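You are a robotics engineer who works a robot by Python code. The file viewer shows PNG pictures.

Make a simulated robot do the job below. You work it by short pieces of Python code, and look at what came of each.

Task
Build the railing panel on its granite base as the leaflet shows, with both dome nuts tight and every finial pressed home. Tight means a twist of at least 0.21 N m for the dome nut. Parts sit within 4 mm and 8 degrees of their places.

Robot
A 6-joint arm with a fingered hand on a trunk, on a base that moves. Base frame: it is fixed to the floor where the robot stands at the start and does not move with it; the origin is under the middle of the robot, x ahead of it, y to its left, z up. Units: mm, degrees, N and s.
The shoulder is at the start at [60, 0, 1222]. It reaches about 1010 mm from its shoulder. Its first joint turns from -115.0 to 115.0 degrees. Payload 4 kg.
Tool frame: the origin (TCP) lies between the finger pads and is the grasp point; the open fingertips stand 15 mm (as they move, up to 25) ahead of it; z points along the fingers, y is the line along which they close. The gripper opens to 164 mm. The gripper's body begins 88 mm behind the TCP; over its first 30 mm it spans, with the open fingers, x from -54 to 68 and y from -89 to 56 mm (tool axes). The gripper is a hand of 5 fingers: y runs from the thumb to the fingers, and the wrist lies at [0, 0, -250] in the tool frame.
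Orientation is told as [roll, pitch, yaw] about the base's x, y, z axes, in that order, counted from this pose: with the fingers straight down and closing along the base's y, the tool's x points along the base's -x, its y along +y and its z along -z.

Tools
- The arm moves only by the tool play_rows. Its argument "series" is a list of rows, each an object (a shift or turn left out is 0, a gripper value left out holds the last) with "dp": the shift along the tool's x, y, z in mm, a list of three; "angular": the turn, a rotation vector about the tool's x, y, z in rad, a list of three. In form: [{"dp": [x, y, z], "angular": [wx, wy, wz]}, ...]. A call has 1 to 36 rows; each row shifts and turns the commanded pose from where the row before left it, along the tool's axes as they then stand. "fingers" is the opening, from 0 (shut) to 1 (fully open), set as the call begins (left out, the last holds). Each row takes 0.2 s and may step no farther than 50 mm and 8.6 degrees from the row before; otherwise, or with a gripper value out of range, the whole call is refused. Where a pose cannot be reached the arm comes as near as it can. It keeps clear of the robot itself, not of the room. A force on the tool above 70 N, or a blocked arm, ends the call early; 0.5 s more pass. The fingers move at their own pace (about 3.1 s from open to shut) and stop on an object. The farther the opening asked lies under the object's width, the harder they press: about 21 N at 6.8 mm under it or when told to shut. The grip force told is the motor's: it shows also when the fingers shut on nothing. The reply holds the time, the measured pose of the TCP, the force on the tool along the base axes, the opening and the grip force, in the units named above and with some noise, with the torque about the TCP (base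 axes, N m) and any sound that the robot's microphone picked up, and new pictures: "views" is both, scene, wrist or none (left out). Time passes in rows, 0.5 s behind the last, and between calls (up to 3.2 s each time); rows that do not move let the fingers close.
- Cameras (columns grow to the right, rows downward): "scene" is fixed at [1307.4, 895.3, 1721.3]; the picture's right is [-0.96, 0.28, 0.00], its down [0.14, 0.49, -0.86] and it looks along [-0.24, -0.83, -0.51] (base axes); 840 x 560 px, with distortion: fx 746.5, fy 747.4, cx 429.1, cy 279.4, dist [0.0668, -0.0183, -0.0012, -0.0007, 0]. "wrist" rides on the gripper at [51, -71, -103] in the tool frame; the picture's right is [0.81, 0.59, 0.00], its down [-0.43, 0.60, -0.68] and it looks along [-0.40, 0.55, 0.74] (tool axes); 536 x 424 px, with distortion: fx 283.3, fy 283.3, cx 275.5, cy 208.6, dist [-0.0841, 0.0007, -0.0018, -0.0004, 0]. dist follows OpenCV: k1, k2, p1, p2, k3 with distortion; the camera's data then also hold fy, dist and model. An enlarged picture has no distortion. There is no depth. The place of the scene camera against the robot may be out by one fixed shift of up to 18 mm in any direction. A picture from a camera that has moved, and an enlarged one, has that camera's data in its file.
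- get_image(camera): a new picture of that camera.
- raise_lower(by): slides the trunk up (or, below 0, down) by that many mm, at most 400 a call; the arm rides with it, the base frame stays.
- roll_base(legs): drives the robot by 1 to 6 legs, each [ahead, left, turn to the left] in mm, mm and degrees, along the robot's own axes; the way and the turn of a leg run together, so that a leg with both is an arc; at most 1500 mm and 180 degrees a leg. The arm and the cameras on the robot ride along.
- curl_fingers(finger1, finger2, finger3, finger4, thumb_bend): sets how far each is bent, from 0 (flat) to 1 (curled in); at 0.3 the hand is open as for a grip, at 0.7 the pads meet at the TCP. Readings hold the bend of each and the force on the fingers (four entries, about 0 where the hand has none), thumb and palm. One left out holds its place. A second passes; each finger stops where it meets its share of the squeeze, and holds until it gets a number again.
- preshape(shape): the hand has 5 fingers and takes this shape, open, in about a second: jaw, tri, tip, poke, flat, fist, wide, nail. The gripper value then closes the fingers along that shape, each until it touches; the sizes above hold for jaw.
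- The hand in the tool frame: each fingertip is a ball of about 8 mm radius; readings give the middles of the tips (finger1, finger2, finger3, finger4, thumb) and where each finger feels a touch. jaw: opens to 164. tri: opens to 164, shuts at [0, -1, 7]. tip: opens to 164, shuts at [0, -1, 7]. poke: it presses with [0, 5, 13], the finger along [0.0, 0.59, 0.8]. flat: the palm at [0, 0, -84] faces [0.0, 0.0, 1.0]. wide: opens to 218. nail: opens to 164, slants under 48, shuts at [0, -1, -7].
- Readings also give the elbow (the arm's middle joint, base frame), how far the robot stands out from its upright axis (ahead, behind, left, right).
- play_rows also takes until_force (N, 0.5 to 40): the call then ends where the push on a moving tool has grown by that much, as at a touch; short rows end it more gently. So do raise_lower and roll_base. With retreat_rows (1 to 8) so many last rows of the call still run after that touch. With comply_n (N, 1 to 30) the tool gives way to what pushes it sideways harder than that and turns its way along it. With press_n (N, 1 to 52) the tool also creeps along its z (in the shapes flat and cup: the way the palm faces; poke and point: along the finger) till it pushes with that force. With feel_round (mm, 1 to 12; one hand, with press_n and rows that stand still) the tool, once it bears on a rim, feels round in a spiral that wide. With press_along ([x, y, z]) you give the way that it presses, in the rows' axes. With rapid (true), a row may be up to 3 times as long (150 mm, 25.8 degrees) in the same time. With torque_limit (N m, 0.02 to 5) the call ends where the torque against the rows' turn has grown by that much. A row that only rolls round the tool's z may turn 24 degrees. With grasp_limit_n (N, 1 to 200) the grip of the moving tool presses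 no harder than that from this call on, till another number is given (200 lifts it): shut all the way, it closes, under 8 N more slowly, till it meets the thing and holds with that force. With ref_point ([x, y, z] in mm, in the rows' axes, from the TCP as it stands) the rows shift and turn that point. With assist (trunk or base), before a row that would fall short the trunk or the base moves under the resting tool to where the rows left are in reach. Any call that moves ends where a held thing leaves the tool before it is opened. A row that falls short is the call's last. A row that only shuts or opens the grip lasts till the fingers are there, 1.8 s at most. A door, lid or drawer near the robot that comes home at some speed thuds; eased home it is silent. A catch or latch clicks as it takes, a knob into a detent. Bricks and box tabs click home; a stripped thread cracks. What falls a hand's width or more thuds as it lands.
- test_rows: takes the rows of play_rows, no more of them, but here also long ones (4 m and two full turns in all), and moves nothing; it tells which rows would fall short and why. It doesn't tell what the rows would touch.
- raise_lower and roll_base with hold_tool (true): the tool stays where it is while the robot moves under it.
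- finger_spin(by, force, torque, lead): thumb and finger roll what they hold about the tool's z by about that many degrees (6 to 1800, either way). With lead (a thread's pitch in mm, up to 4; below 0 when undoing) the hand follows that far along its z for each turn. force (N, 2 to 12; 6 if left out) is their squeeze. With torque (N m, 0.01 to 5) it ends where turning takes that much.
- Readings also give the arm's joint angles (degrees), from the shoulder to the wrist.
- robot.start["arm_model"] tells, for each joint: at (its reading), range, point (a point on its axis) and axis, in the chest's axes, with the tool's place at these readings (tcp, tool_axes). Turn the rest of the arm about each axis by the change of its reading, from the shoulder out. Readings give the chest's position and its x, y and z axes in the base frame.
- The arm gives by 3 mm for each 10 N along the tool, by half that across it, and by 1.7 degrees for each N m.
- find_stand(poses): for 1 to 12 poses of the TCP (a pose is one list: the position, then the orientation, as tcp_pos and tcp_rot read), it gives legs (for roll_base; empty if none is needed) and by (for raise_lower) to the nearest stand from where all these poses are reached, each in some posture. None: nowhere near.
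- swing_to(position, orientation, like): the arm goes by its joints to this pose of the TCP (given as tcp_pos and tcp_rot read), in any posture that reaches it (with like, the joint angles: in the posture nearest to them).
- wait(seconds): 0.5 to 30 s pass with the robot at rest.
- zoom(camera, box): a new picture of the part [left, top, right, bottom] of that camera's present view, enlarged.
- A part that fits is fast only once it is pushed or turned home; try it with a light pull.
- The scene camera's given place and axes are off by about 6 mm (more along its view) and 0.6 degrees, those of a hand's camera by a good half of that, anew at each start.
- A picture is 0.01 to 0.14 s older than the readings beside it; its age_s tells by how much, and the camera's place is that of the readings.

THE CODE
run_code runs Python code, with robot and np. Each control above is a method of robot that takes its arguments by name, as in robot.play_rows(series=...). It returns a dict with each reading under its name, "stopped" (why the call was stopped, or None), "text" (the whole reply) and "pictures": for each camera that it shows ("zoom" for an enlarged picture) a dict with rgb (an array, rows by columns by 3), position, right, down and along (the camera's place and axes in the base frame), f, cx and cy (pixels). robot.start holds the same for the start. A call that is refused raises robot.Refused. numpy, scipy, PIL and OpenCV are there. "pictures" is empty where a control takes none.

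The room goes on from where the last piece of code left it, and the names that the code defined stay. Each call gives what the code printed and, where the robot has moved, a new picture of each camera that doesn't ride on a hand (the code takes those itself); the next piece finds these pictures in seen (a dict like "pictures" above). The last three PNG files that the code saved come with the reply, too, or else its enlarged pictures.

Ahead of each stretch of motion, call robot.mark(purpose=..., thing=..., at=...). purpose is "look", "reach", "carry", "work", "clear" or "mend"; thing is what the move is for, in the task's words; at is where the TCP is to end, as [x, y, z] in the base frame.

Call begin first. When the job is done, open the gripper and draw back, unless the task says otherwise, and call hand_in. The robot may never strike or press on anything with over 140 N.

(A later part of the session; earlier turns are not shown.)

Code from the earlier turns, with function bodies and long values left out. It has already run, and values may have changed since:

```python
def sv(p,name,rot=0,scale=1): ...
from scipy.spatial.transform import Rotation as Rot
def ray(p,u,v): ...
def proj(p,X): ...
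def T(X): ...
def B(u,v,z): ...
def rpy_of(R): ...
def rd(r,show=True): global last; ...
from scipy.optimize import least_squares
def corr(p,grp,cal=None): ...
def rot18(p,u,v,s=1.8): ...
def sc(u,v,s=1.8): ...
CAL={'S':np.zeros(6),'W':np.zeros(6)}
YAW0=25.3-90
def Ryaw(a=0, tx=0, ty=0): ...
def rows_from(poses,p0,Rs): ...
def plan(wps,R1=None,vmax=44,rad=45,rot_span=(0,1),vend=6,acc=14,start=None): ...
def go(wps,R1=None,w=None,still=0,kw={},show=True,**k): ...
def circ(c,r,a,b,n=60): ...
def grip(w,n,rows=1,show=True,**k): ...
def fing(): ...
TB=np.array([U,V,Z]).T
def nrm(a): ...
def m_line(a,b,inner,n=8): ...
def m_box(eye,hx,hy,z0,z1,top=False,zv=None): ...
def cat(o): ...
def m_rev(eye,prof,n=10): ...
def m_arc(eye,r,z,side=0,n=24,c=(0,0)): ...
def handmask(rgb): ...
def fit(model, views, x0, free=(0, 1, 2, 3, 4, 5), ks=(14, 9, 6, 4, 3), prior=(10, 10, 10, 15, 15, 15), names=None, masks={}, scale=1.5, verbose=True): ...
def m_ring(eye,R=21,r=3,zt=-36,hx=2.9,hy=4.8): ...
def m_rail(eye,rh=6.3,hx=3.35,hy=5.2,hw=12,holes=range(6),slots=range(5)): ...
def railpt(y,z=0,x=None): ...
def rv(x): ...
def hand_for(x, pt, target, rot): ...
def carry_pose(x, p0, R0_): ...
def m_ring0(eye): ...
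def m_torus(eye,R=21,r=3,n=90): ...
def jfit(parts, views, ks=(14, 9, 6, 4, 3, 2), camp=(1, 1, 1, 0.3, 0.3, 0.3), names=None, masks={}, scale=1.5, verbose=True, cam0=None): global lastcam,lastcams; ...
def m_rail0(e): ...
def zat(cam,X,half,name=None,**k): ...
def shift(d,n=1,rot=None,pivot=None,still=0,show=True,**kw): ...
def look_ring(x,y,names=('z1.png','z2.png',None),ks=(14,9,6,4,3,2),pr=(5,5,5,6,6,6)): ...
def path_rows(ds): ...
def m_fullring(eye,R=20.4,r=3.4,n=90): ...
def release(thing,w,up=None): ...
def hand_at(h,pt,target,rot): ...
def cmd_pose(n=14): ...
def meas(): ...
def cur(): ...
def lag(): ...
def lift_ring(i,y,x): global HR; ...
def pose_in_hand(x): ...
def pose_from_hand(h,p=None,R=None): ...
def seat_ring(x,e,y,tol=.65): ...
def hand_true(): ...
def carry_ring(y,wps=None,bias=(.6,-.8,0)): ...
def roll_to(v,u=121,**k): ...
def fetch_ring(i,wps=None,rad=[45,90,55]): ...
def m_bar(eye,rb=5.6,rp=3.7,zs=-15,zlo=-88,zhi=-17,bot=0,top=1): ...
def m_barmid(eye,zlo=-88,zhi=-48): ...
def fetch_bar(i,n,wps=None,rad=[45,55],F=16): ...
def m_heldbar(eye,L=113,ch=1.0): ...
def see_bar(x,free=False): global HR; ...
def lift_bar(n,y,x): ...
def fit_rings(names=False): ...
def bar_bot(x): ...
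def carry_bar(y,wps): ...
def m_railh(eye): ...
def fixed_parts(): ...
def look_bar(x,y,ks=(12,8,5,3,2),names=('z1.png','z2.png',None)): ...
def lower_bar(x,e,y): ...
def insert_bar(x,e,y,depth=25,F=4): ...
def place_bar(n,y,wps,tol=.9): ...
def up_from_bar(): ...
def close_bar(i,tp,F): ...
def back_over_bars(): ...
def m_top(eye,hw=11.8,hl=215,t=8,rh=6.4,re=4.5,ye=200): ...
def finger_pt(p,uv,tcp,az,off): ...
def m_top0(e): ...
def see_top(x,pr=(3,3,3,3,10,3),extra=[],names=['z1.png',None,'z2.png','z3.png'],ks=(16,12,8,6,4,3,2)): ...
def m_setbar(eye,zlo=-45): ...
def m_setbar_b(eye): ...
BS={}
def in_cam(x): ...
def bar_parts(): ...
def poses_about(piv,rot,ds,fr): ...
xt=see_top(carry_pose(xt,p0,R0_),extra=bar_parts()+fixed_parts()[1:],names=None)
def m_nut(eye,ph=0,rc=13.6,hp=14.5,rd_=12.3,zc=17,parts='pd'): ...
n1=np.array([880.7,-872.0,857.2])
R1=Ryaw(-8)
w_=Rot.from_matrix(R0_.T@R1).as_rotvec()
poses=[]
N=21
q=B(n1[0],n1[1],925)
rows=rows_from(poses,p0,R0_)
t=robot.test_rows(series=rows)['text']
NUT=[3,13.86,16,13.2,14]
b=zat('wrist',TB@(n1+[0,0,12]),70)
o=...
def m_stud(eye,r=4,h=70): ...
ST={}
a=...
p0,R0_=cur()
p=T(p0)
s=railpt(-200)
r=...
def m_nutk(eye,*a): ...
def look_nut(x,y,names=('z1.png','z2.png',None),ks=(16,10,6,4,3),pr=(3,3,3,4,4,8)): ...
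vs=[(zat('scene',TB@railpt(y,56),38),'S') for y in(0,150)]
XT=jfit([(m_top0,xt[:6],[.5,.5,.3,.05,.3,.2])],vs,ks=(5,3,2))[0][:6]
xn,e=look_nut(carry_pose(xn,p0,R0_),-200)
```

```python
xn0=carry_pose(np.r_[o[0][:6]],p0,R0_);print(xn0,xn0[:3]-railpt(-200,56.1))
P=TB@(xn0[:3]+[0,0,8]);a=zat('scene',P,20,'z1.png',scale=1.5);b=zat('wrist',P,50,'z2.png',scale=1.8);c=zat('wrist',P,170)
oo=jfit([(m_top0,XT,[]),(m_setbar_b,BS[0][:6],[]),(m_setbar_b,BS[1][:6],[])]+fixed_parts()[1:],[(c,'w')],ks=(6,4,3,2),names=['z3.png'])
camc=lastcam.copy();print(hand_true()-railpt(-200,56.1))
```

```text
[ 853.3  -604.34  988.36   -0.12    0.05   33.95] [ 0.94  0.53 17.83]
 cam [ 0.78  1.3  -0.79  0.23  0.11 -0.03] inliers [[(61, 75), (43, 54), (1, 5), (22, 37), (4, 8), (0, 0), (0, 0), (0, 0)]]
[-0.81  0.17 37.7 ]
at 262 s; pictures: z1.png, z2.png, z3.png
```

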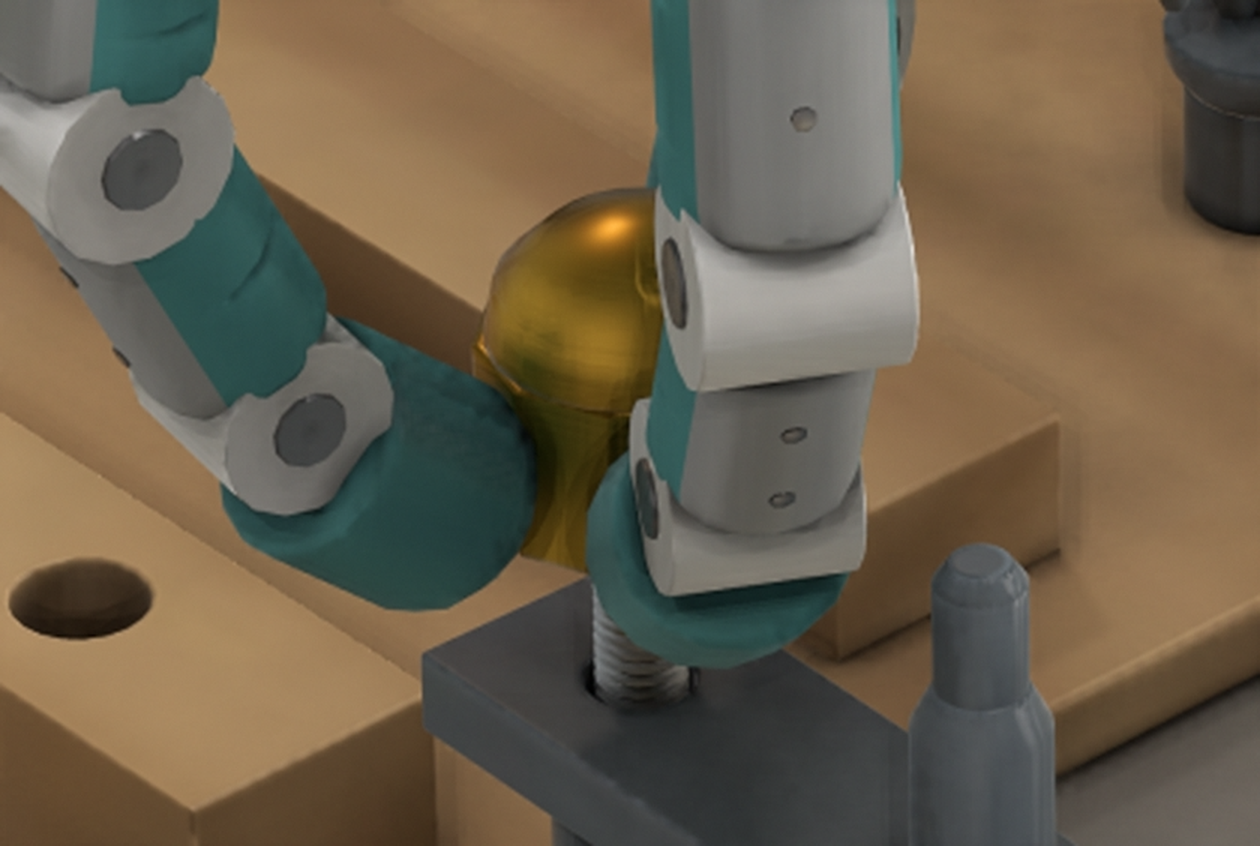

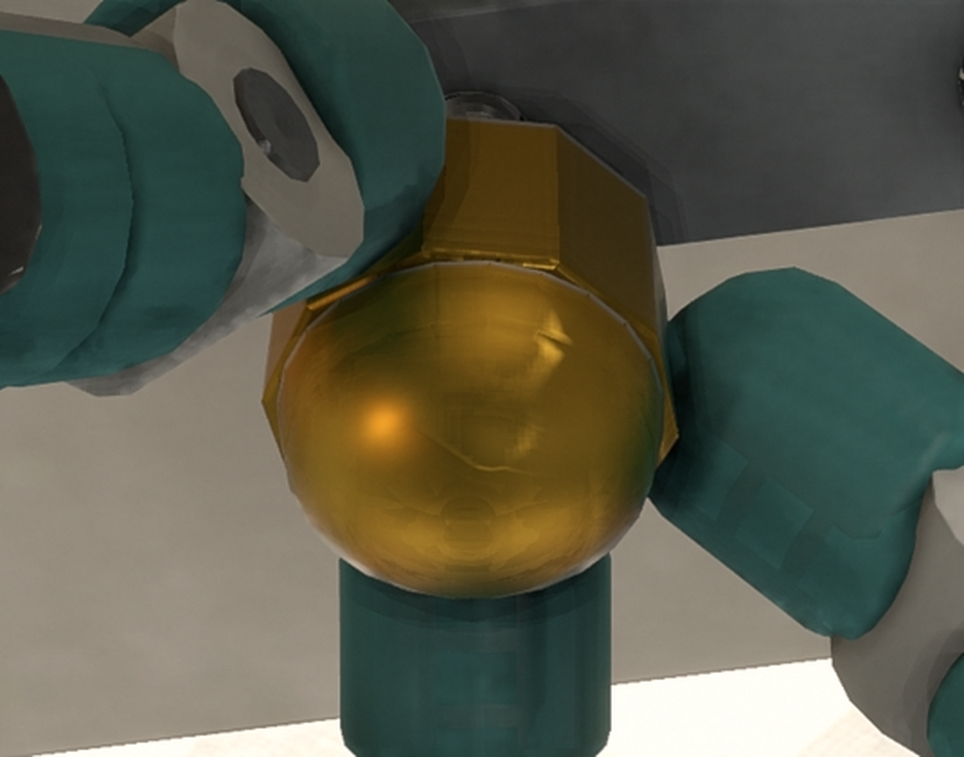

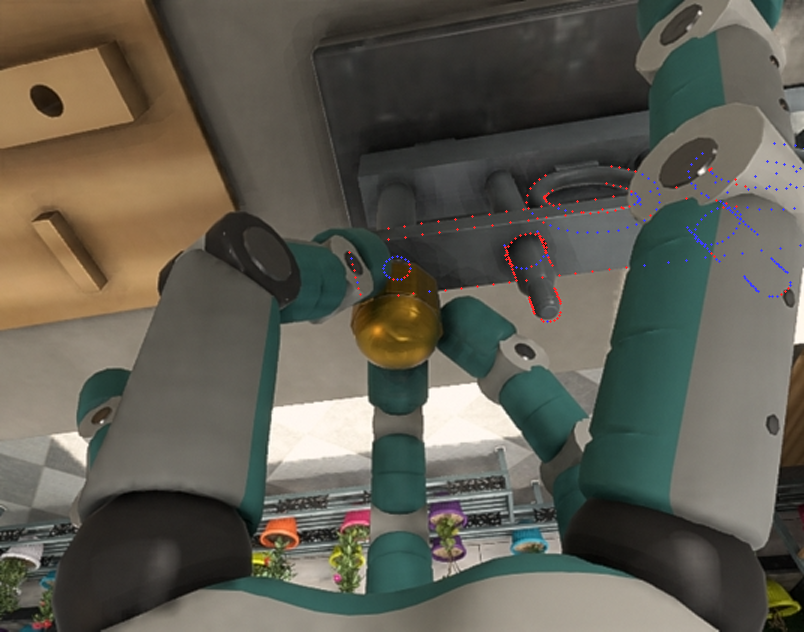

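```python
def nut_pts(x):
    an=np.radians(NUT[0])+np.arange(10)*np.pi/5;Vx=np.stack([13.9*np.cos(an),13.9*np.sin(an),0*an],1)
    return (np.r_[Vx,Vx+[0,0,15.8]]@rv(x[3:6]).T+x[:3])@TB.T
def nut_corners(x0,obs):
    # obs: (camera, top?, pixel)
    idx=[]
    for q,top,uv in obs:
        pr=proj(q,nut_pts(x0));d=np.linalg.norm(pr-uv,axis=1);d[:10]+=1e4*top;d[10:]+=1e4*(1-top);idx.append(d.argmin())
    f=lambda x:np.concatenate([proj(q,nut_pts(x)[i])-uv for (q,t,uv),i in zip(obs,idx)])
    s=least_squares(f,x0,loss='soft_l1');print(idx,s.fun.round(1));return s.x
cc=dict(CAL);cc['w']=camc;qb=corr(b,'w',cc);qa=corr(a,'S')
obs=[(qb,1,sc(*p_)) for p_ in[(424,252),(557,260),(678,433),(305,302),(262,402)]]+[(qb,0,sc(*p_)) for p_ in[(556,125),(645,196)]]+[(qa,1,sc(*p_,1.5)) for p_ in[(474,346),(520,394),(612,410)]]+[(qa,0,sc(521,555,1.5))]
xn=nut_corners(xn0,obs);print(xn,xn[:3]-railpt(-200,56.1))
```

```text
[np.int64(14), np.int64(13), np.int64(11), np.int64(15), np.int64(16), np.int64(3), np.int64(2), np.int64(18), np.int64(19), np.int64(10), np.int64(9)] [-2.1 -1.7 -0.1 -0.1 -0.3  0.2  1.   1.8  0.5 -0.5 -0.7  0.6  0.3  0.3
  1.  -0.6 -0.3 -0.6 -0.7  5.   1.7  0.3]
[ 852.15 -604.09  989.15    0.75   -1.27   36.13] [-0.21  0.78 18.62]
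at 262 s; pictures: none, as the robot has not moved
```

```python
p0,R0_=cur()
ds=[(.2,-.7,-2.5)]+[(.2,-.7,-2.5-2*i) for i in range(1,8)]
r=rd(robot.play_rows(series=path_rows(ds),until_force=3));fing();lag()
print(T(cur()[0])-T(p0))
def nut_view(x,half=20):
    P=TB@(x[:3]+[0,0,8]);a=zat('scene',P,half,'z1.png',scale=1.5);b=zat('wrist',P,50,'z2.png',scale=1.8);return a,b
xn1=carry_pose(xn,p0,R0_);a,b=nut_view(xn1)
def m_dome(e): return m_nut(e,*NUT,'d')
print(xn1[:3]-railpt(-200,56.1))
```

```text
T [ 851.8 -606.   992.4] rot [-0.1, -0.1, -38.9] F [0.3 0.9 1.5] M [ 0.01 -0.04  0.01] w 23.3 gf 12.1 stop stopped in row 8: the force on the tool changed by as much as was asked; the commanded pose now lies on the row's line, as far along as the tool got t 264.2
  tips [[10.8, 15.0, 5.8], [-11.9, 16.0, 5.8], [0.4, -18.0, 6.5]] ff [0.0, 5.8, 7.8, 0.0, 11.3, 0.1] ['touch: [-, [9.2, 10.3, 6.6], [-9.6, 10.4, 6.1], -, [-2.2, -13.5, 6.5]]', "stopped in row 8: the force on the tool changed by as much as was asked; the commanded pose now lies on the row's line, as far along as the tool got"]
  measured - commanded [-0.7 -0.5 -0.5]
[  0.17  -0.7  -12.94]
[-0.07  0.08  5.68]
at 264 s; pictures: scene, z1.png, z2.png
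```

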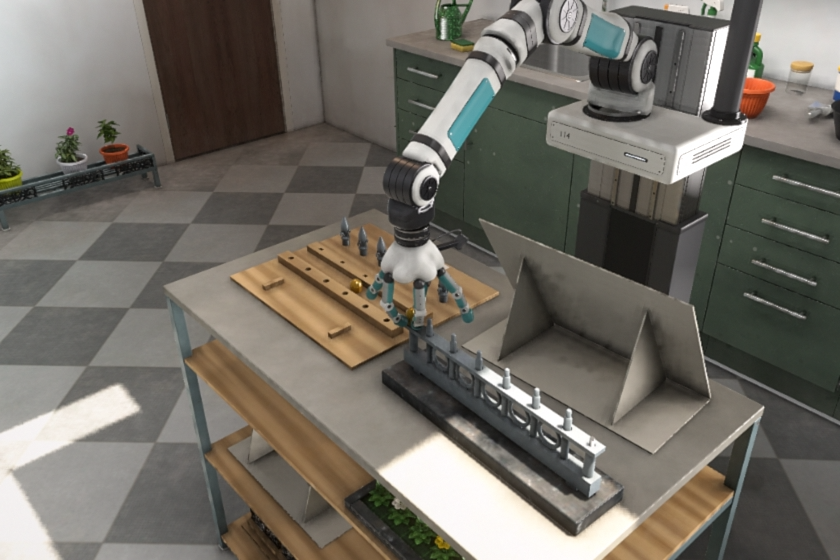

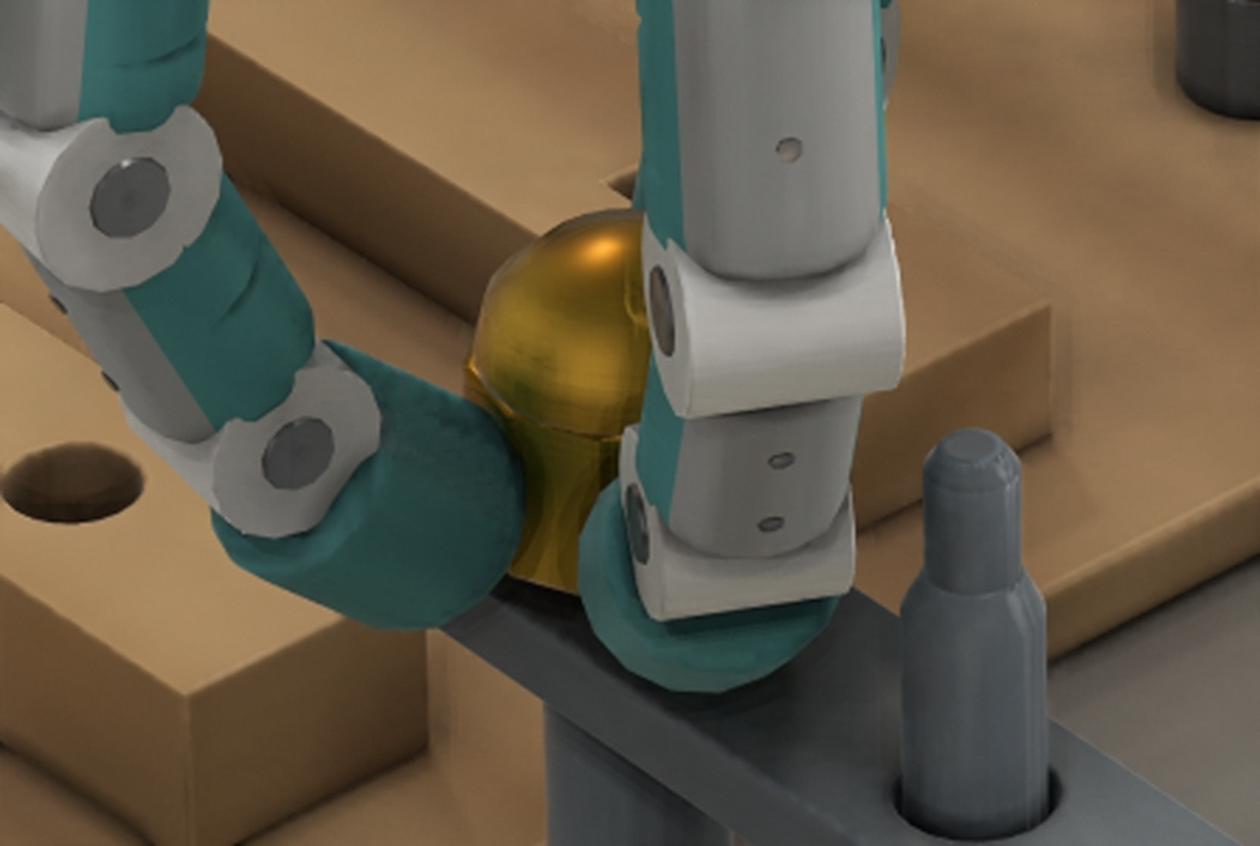

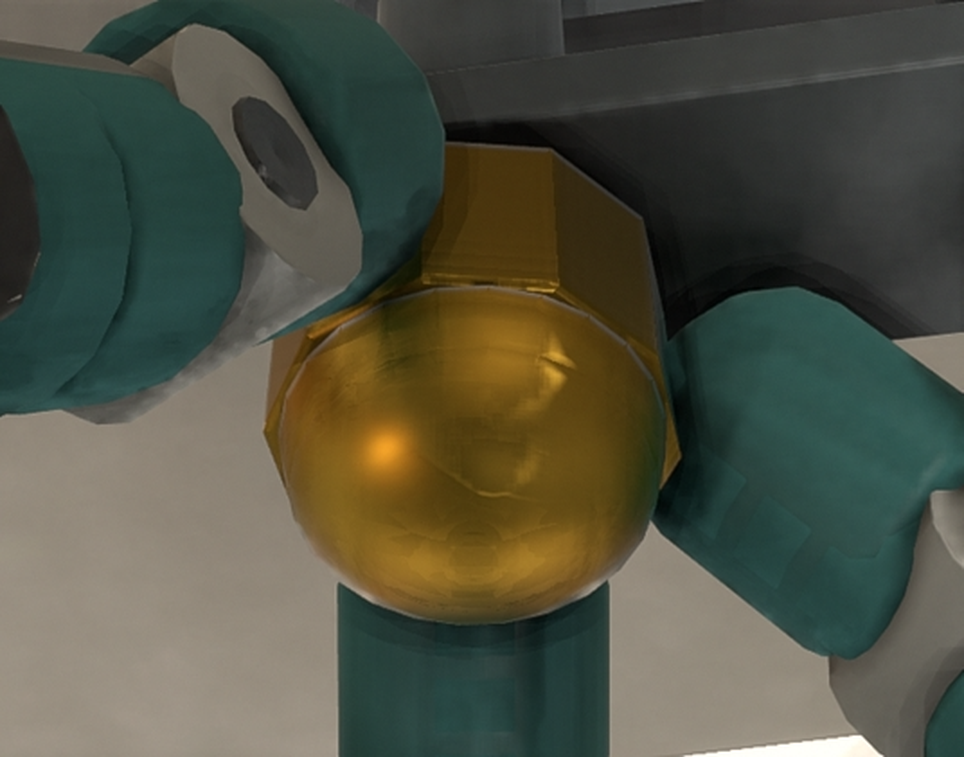

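```python
qa=corr(a,'S');pt=nut_pts(xn)[18];o_,d_=ray(qa,*sc(466,367,1.5));t_=((pt-o_)[:2]@d_[:2])/(d_[:2]@d_[:2]);print('foot over seat',(o_+t_*d_)[2]-15.8-railpt(-200,56.1)[2])
robot.mark(purpose='work',thing='first dome nut',at=(TB@railpt(-200,73)).tolist())
r=rd(robot.finger_spin(by=30,force=8,torque=0.15,lead=1.25));print(r['text'])
a,b=nut_view(xn1)
```

```text
foot over seat 4.987212207587845
T [ 852.2 -605.9  992.6] rot [-0.2, 0.0, -68.6] F [-0.4  0.2 -0.2] M [-0.05  0.01 -0.01] w 32.7 gf 0.1 stop None t 270.4
time_s: 270.4
tcp_pos: [1029.4, -183.6, 992.6]
tcp_rot: [-0.2, 0.0, -68.6]
wrist_force: [-0.4, 0.0, -0.2]
mean force: [-0.14, 0.46, 0.07]
moment: [-0.05, -0.01, -0.01]
width: 32.7
finger_force: 0.1
shape: tip
bend: [0.0, 0.62, 0.62, 0.0, 0.62]
finger forces: [0.1, 0.0, 0.1, 0.0, 0.0, 0.1]
fingertips: [[111.4, -35.5, -8.6], [15.7, 19.4, 6.5], [-13.7, 19.8, 5.9], [-110.6, -36.0, -9.7], [-0.2, -23.4, 7.2]]
joint angles: [-7.5, 58.2, 0.0, 66.9, 0.0, 55.0, 11.4]
elbow: [730.0, -376.6, 1443.3]
trunk travel left (down, up): [-820.0, 170.0]
robot x, y, heading: [409.4, -577.8, 25.1]
stands out: [792.0, 338.0, 308.0, 308.0]
chest position: [408.2, -573.4, 1291.4]
chest axes: [[0.904, 0.4275, -0.0023], [-0.4275, 0.904, -0.0012], [0.0016, 0.0021, 1.0]]
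fingers rolled: 30.0
strokes: 1
at 270 s; pictures: scene, z1.png, z2.png
```

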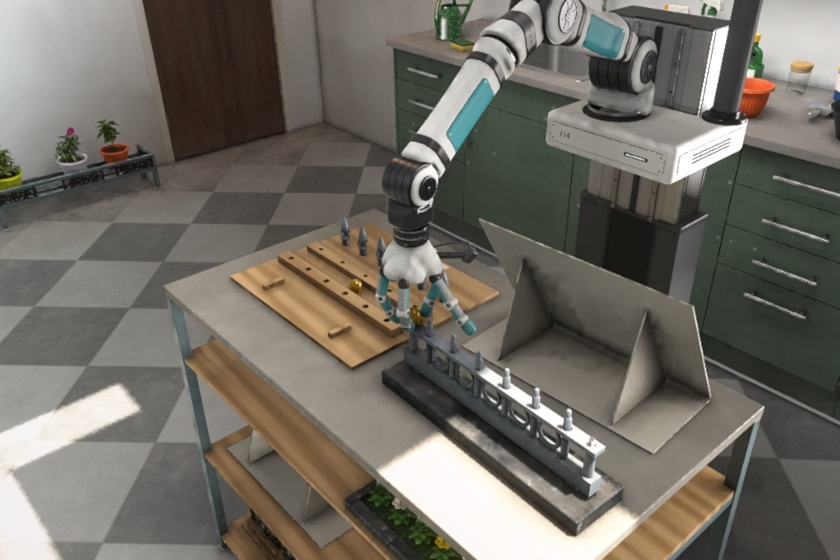

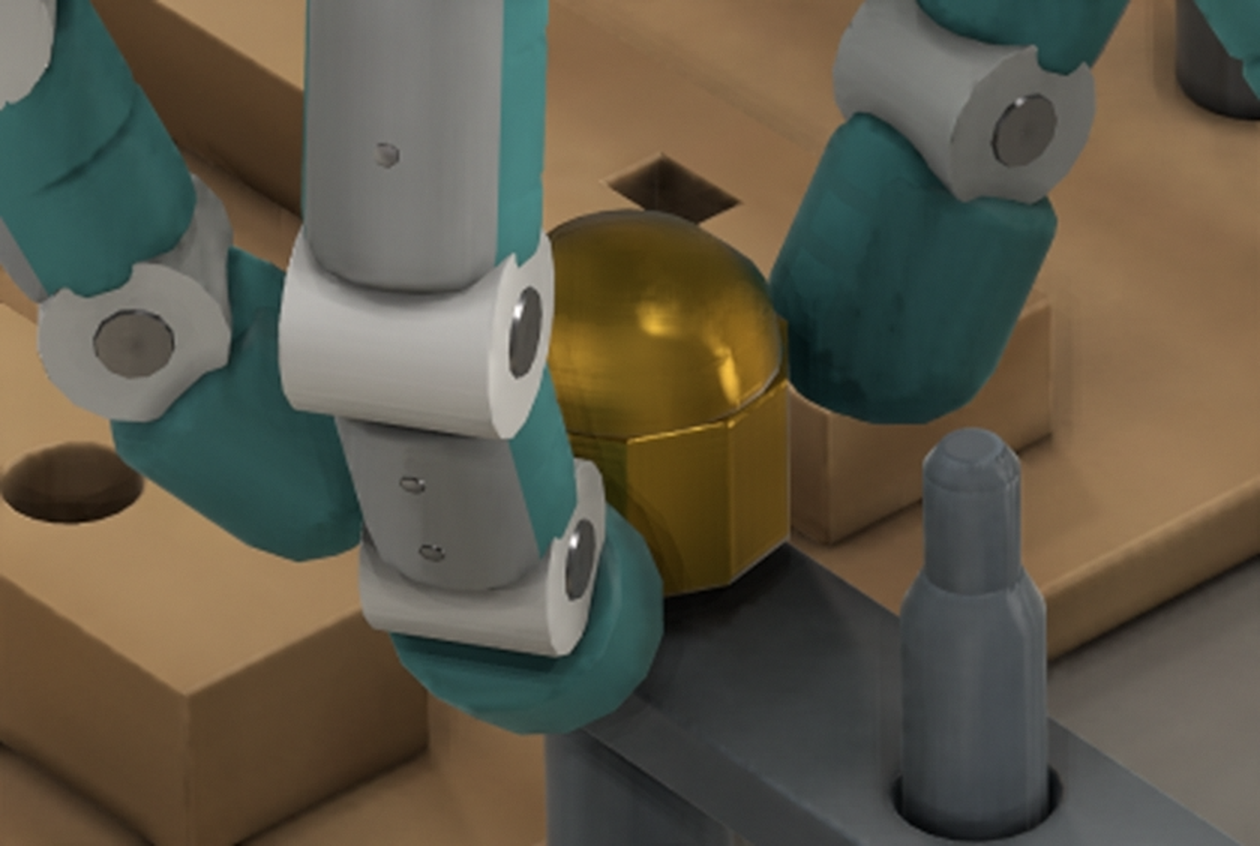

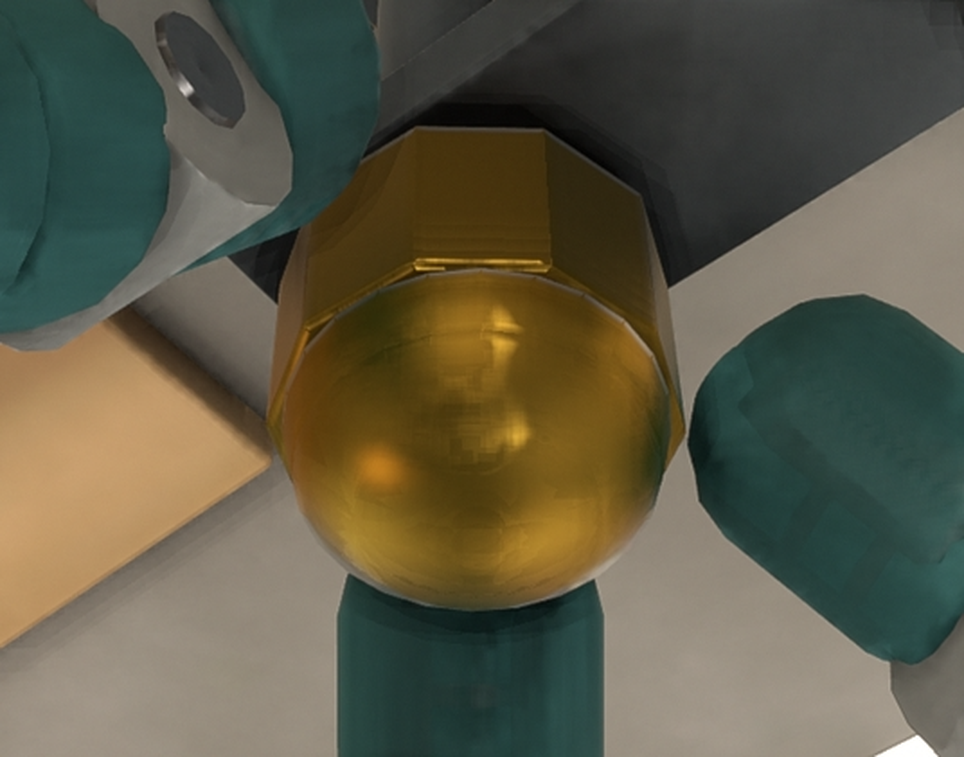

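```python
def curl(**k):
    r=rd(robot.curl_fingers(**k),False);print('  t',r['time_s'],'bend',r['bend'],'ff',r['finger forces'],'gf',r['finger_force'],'F',T(r['wrist_force']).round(1),r['stopped']);return r
r=curl(finger1=.39,finger2=.665,finger3=.665,thumb_bend=.665);print(r['text'])
print(cmd_pose(20)[2])
G=zat('scene',TB@railpt(-160,80),36,'z1.png',scale=1.4)
G2=robot.get_image(camera='wrist')['pictures']['wrist'];sv(G2,'z2.png',0,1.8)
```

```text
t 271.7 bend [0.21, 0.63, 0.62, 0.0, 0.66] ff [0.1, 3.8, 2.4, 0.1, 9.7, 0.0] gf 8.1 F [-3.9  1.1  1.2] None
time_s: 271.7
tcp_pos: [1028.3, -182.7, 991.7]
tcp_rot: [-0.2, -0.1, -68.7]
wrist_force: [-4.0, -0.7, 1.2]
mean force: [-1.84, -0.4, 0.54]
moment: [-0.02, -0.02, -0.05]
width: 82.1
finger_force: 8.1
shape: fingers
bend: [0.21, 0.63, 0.62, 0.0, 0.66]
finger forces: [0.1, 3.8, 2.4, 0.1, 9.7, 0.0]
fingertips: [[96.3, -31.9, 2.6], [11.3, 17.0, 9.0], [-12.8, 16.3, 9.0], [-111.9, -35.9, -10.1], [0.7, -17.0, 6.6]]
touch: [-, [8.0, 12.0, 8.9], [-9.2, 13.2, 9.0], -, [-1.5, -11.1, 6.5]]
joint angles: [-7.5, 58.1, 0.0, 67.0, 0.1, 55.1, 11.4]
elbow: [730.0, -376.6, 1443.3]
trunk travel left (down, up): [-820.0, 170.0]
robot x, y, heading: [409.3, -577.9, 25.1]
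stands out: [786.0, 338.0, 308.0, 308.0]
chest position: [408.1, -573.3, 1291.7]
chest axes: [[0.904, 0.4276, -0.0017], [-0.4276, 0.904, -0.0013], [0.0009, 0.0019, 1.0]]
[[  96.01  -31.02    2.01]
 [  11.04   16.85    9.07]
 [ -13.11   16.96    9.03]
 [-111.92  -36.     -9.92]
 [   0.07  -16.97    7.01]]
at 272 s; pictures: scene, z1.png, z2.png
```

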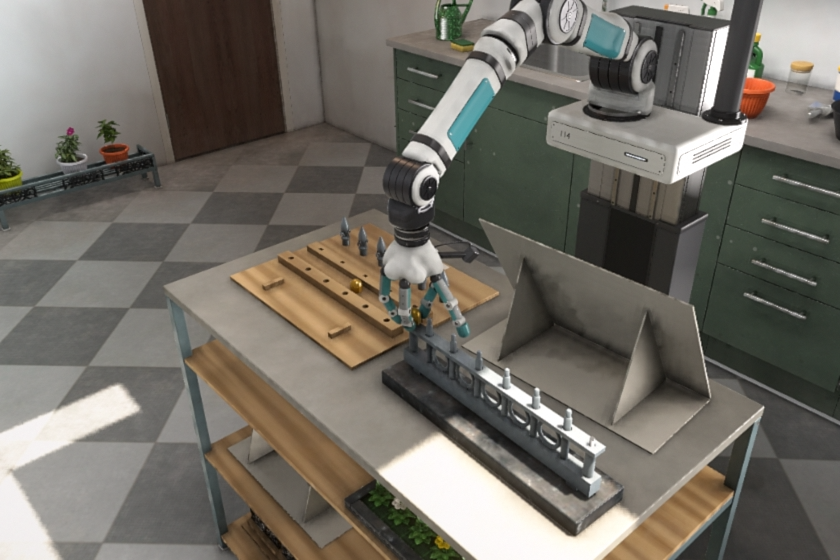

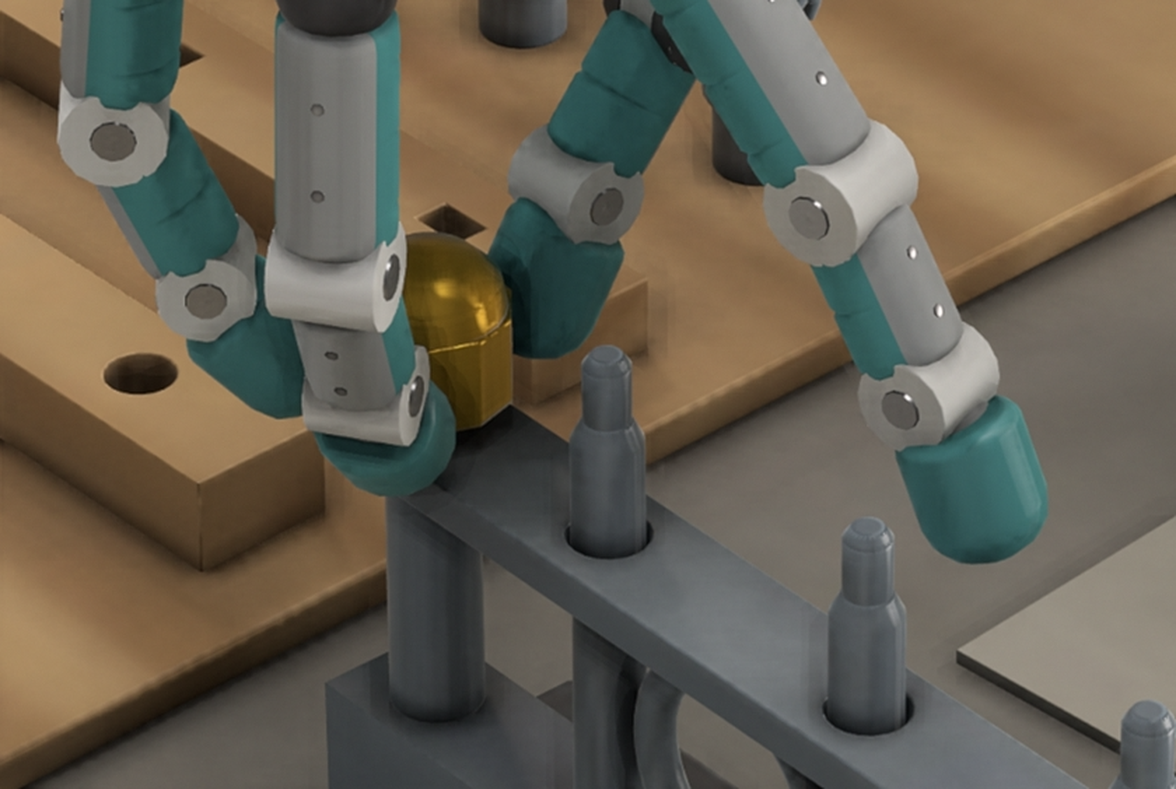

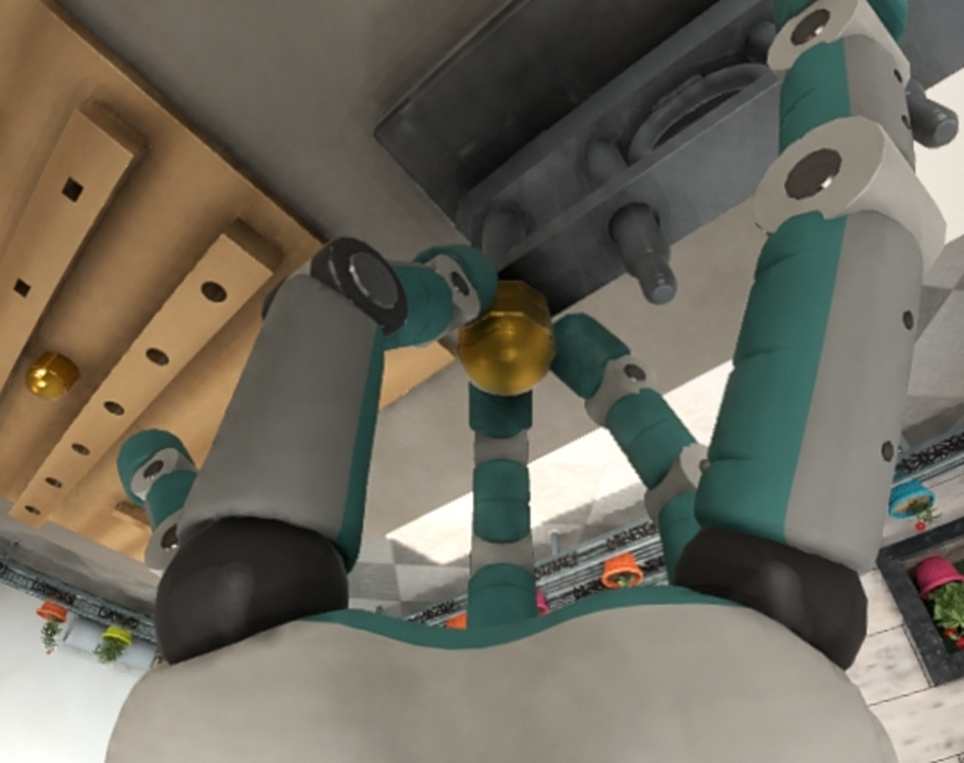

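```python
r=rd(robot.wait(seconds=1.0));print(r['bend'],r['finger forces'],r['fingertips'],r.get('touch'))
G=zat('scene',TB@railpt(-160,80),36,'z1.png',scale=1.4)
```

```text
T [ 851.7 -604.7  991.6] rot [-0.3, -0.1, -68.7] F [-5.2  1.4  1.6] M [ 0.   -0.01 -0.02] w 80.9 gf 8.0 stop None t 272.7
[0.22, 0.63, 0.62, 0.0, 0.66] [0.0, 3.8, 2.6, 0.0, 10.1, 0.0] [[95.6, -31.0, 1.9], [11.3, 17.0, 9.0], [-12.8, 16.3, 9.0], [-111.3, -36.6, -9.9], [0.7, -17.0, 6.6]] [None, [8.4, 12.5, 9.2], [-9.2, 13.6, 8.8], None, [-0.8, -12.2, 6.3]]
at 273 s; pictures: scene, z1.png
```

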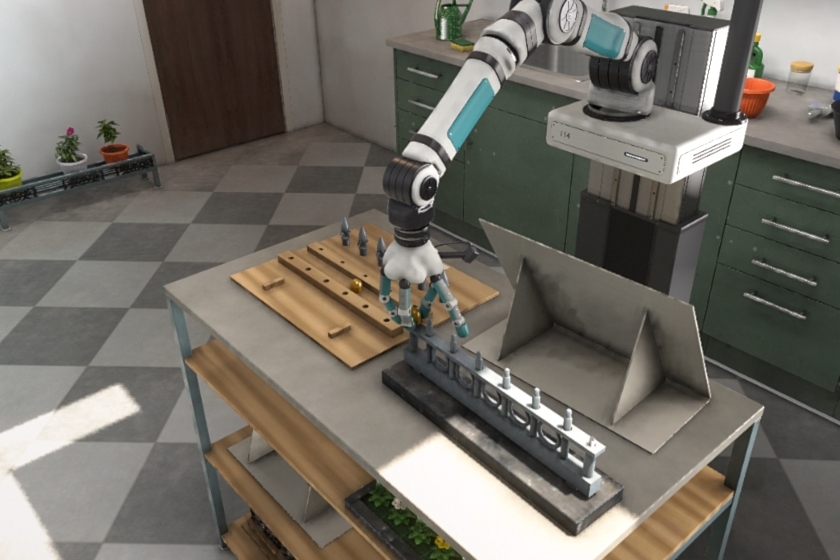

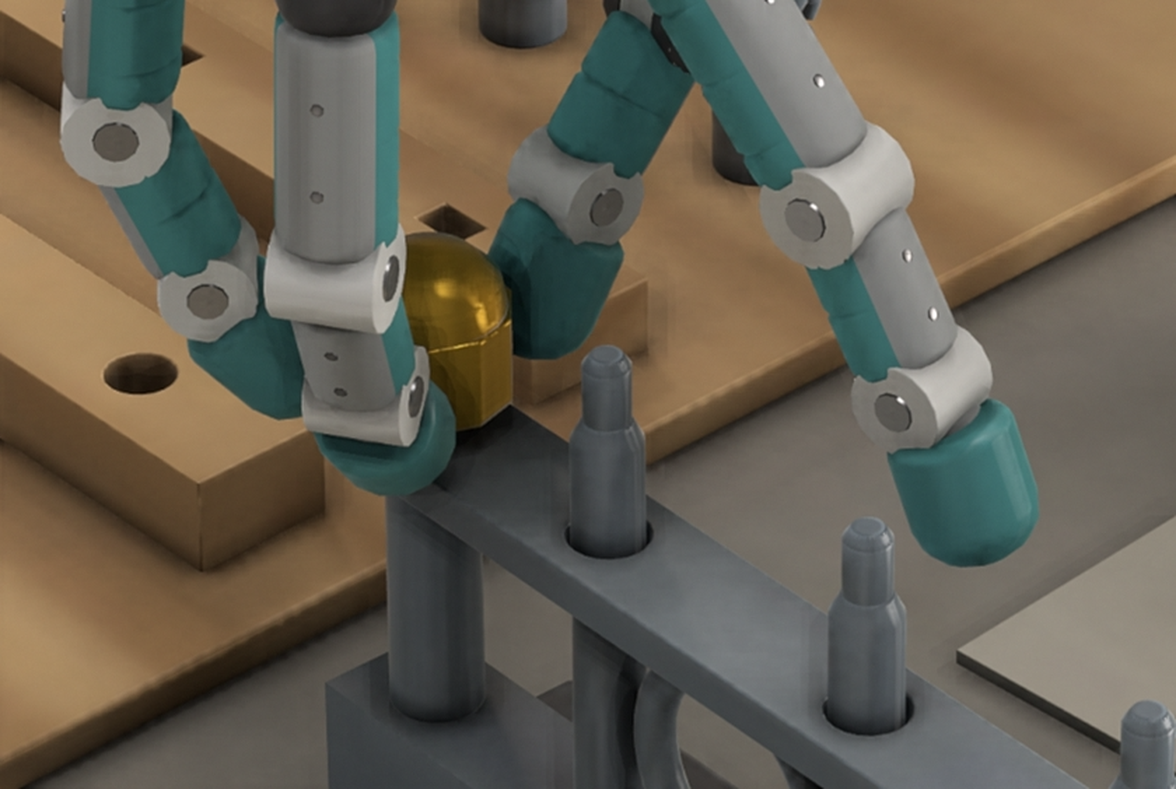

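```python
r=curl(finger1=.39);print(r['fingertips'])
G=zat('scene',TB@railpt(-160,80),36,'z1.png',scale=1.4)
```

```text
t 273.6 bend [0.28, 0.64, 0.63, 0.0, 0.65] ff [0.1, 4.4, 2.7, 0.0, 7.7, 0.0] gf 7.4 F [-1.4  1.5  0.3] None
[[88.1, -28.0, 5.5], [12.0, 15.7, 7.8], [-13.2, 15.7, 8.4], [-111.3, -36.6, -9.9], [0.0, -17.9, 6.6]]
at 274 s; pictures: scene, z1.png
```

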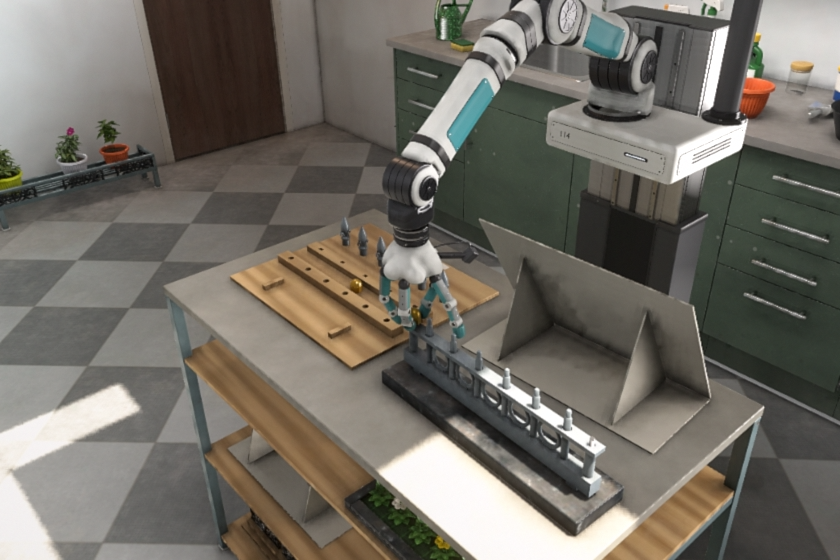

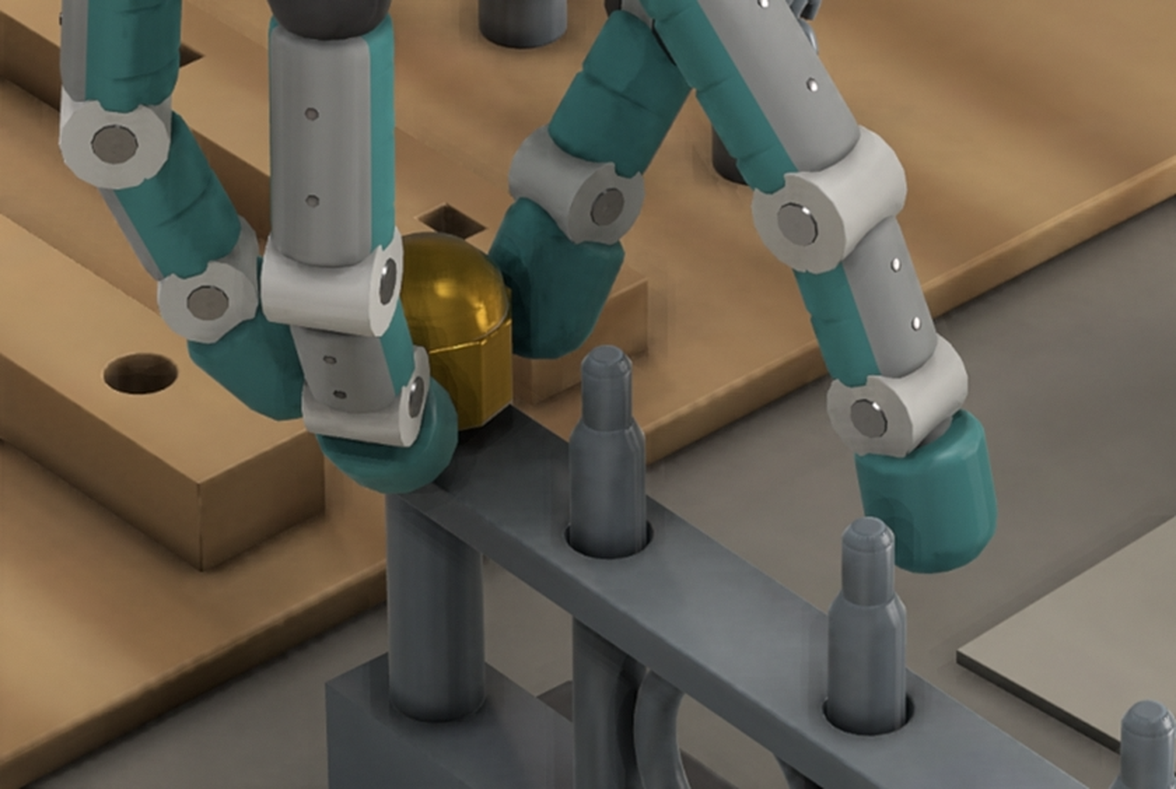

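```python
r=rd(robot.play_rows(series=[{'dp':[0,0,0]}],grasp_limit_n=16));print(r['bend'],r['finger forces'],r['shape'])
if r['bend'][0]<.36: r=curl(finger1=.39)
print(r['fingertips'])
G=zat('scene',TB@railpt(-160,80),36,'z1.png',scale=1.4)
```

```text
T [ 853.  -606.5  992.3] rot [-0.2, -0.1, -68.7] F [-2.5  0.6 -0.1] M [-0.01  0.04 -0.01] w 68.1 gf 8.3 stop None t 274.3
[0.32, 0.64, 0.63, 0.0, 0.66] [0.0, 5.2, 3.5, 0.1, 8.4, 0.0] fingers
  t 275.2 bend [0.36, 0.64, 0.63, 0.0, 0.66] ff [0.0, 6.2, 3.2, 0.0, 9.6, 0.0] gf 9.4 F [-2.3  1.3 -0.3] None
[[73.7, -23.7, 6.9], [11.3, 15.9, 8.3], [-13.5, 16.4, 9.9], [-111.3, -36.6, -9.9], [0.3, -17.3, 6.9]]
at 275 s; pictures: scene, z1.png
```

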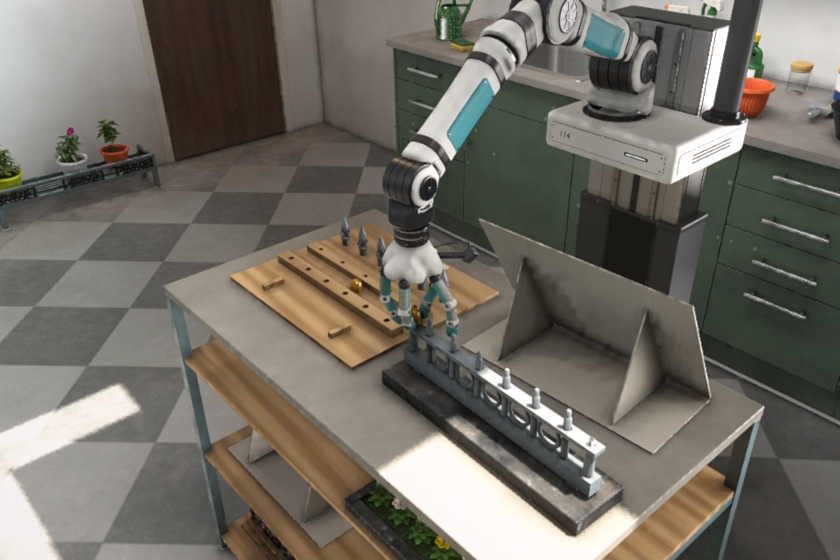

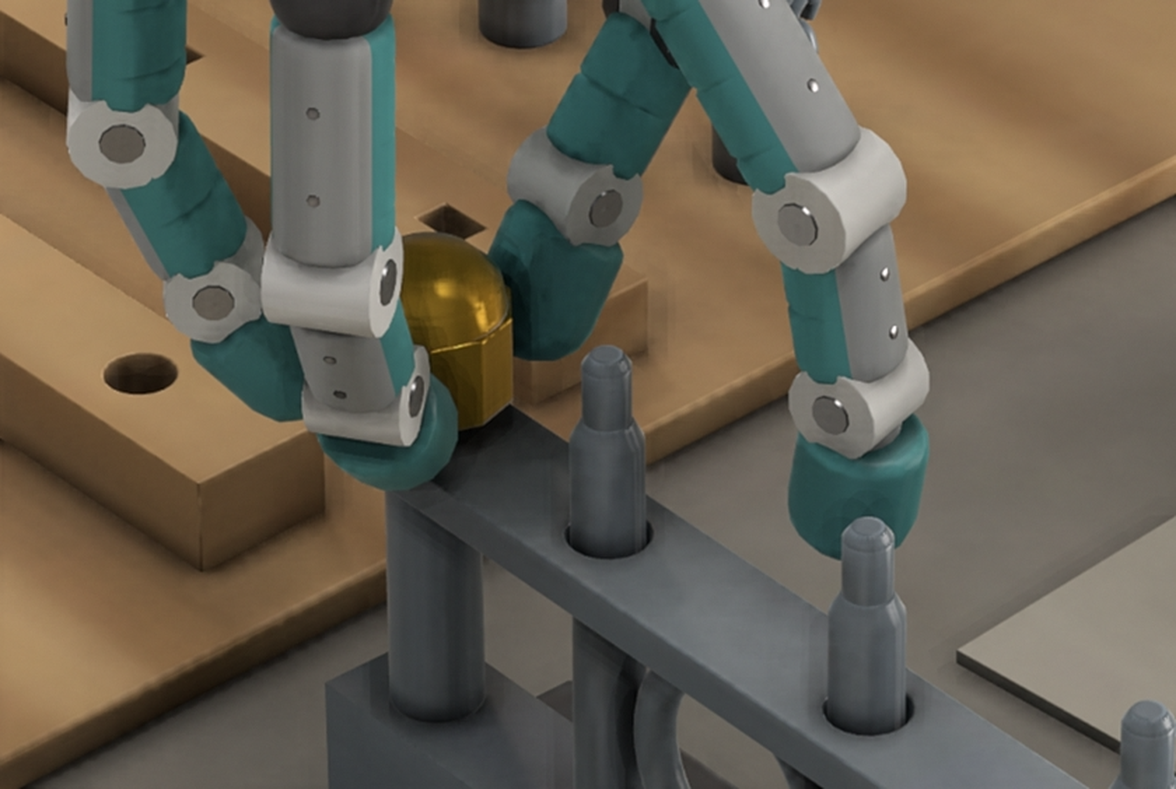

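```python
def yaw_now(): return (rpy_of(cur()[1])[2]-YAW0+180)%360-180
def twist(deg,prof=None,**kw):
    n=int(np.ceil(abs(deg)/21.5))+(1 if abs(deg)>30 else 0);w_=np.ones(n)
    if n>2: w_[0]=w_[-1]=.55
    a=np.array(prof,float) if prof is not None else deg*w_/w_.sum()
    r=rd(robot.play_rows(series=[{'dp':[0,0,0],'angular':[0,0,float(np.radians(x))]} for x in a],**kw),False)
    print('  turn',round(deg,1),'t',r['time_s'],'yaw',round((r['tcp_rot'][2]-YAW0+180)%360-180,1),'Mz',r['moment'][2],'F',T(r['wrist_force']).round(1),'ff',r['finger forces'][:5],'b1',r['bend'][0],r['bend'][3],r['stopped'],[l for l in r['text'].split('\n') if any(k in l for k in('sound','heard','click','crack','thud'))]);return r
def nut_z(y,z0,name=None):
    c=railpt(y,56.1+z0);a=zat('scene',TB@(c+[0,0,10]),16)
    def md(eye):
        P,Tn,I=m_nut(eye,0,13.86,16,13.2,14,'d');return P[4:-4],Tn[4:-4],I[4:-4]
    rgb=np.asarray(a['rgb']).astype(float);gold=(rgb[...,2]<.55*rgb[...,1])&(rgb[...,0]>rgb[...,1])
    x=jfit([(md,list(c)+[0,0,0],[0,0,3])],[(a,'S')],ks=(14,8,5,3),verbose=False,names=[name] if name else None)[0]
    return x[2]-railpt(y,56.1)[2]
print(nut_z(-200,5,'z1.png'))
r=twist(63,torque_limit=.15)
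print(nut_z(-200,5,'z2.png'))
G2=robot.get_image(camera='wrist')['pictures']['wrist'];sv(G2,'z3.png',0,1.8)
```

```text
5.37588986986691
  turn 63 t 276.4 yaw -67.1 Mz 0.03 F [-1.3  3.7 -0.3] ff [0.0, 5.6, 2.3, 0.0, 9.6] b1 0.36 0.0 None []
5.1824853090806755
at 276 s; pictures: scene, z1.png, z2.png, z3.png
```

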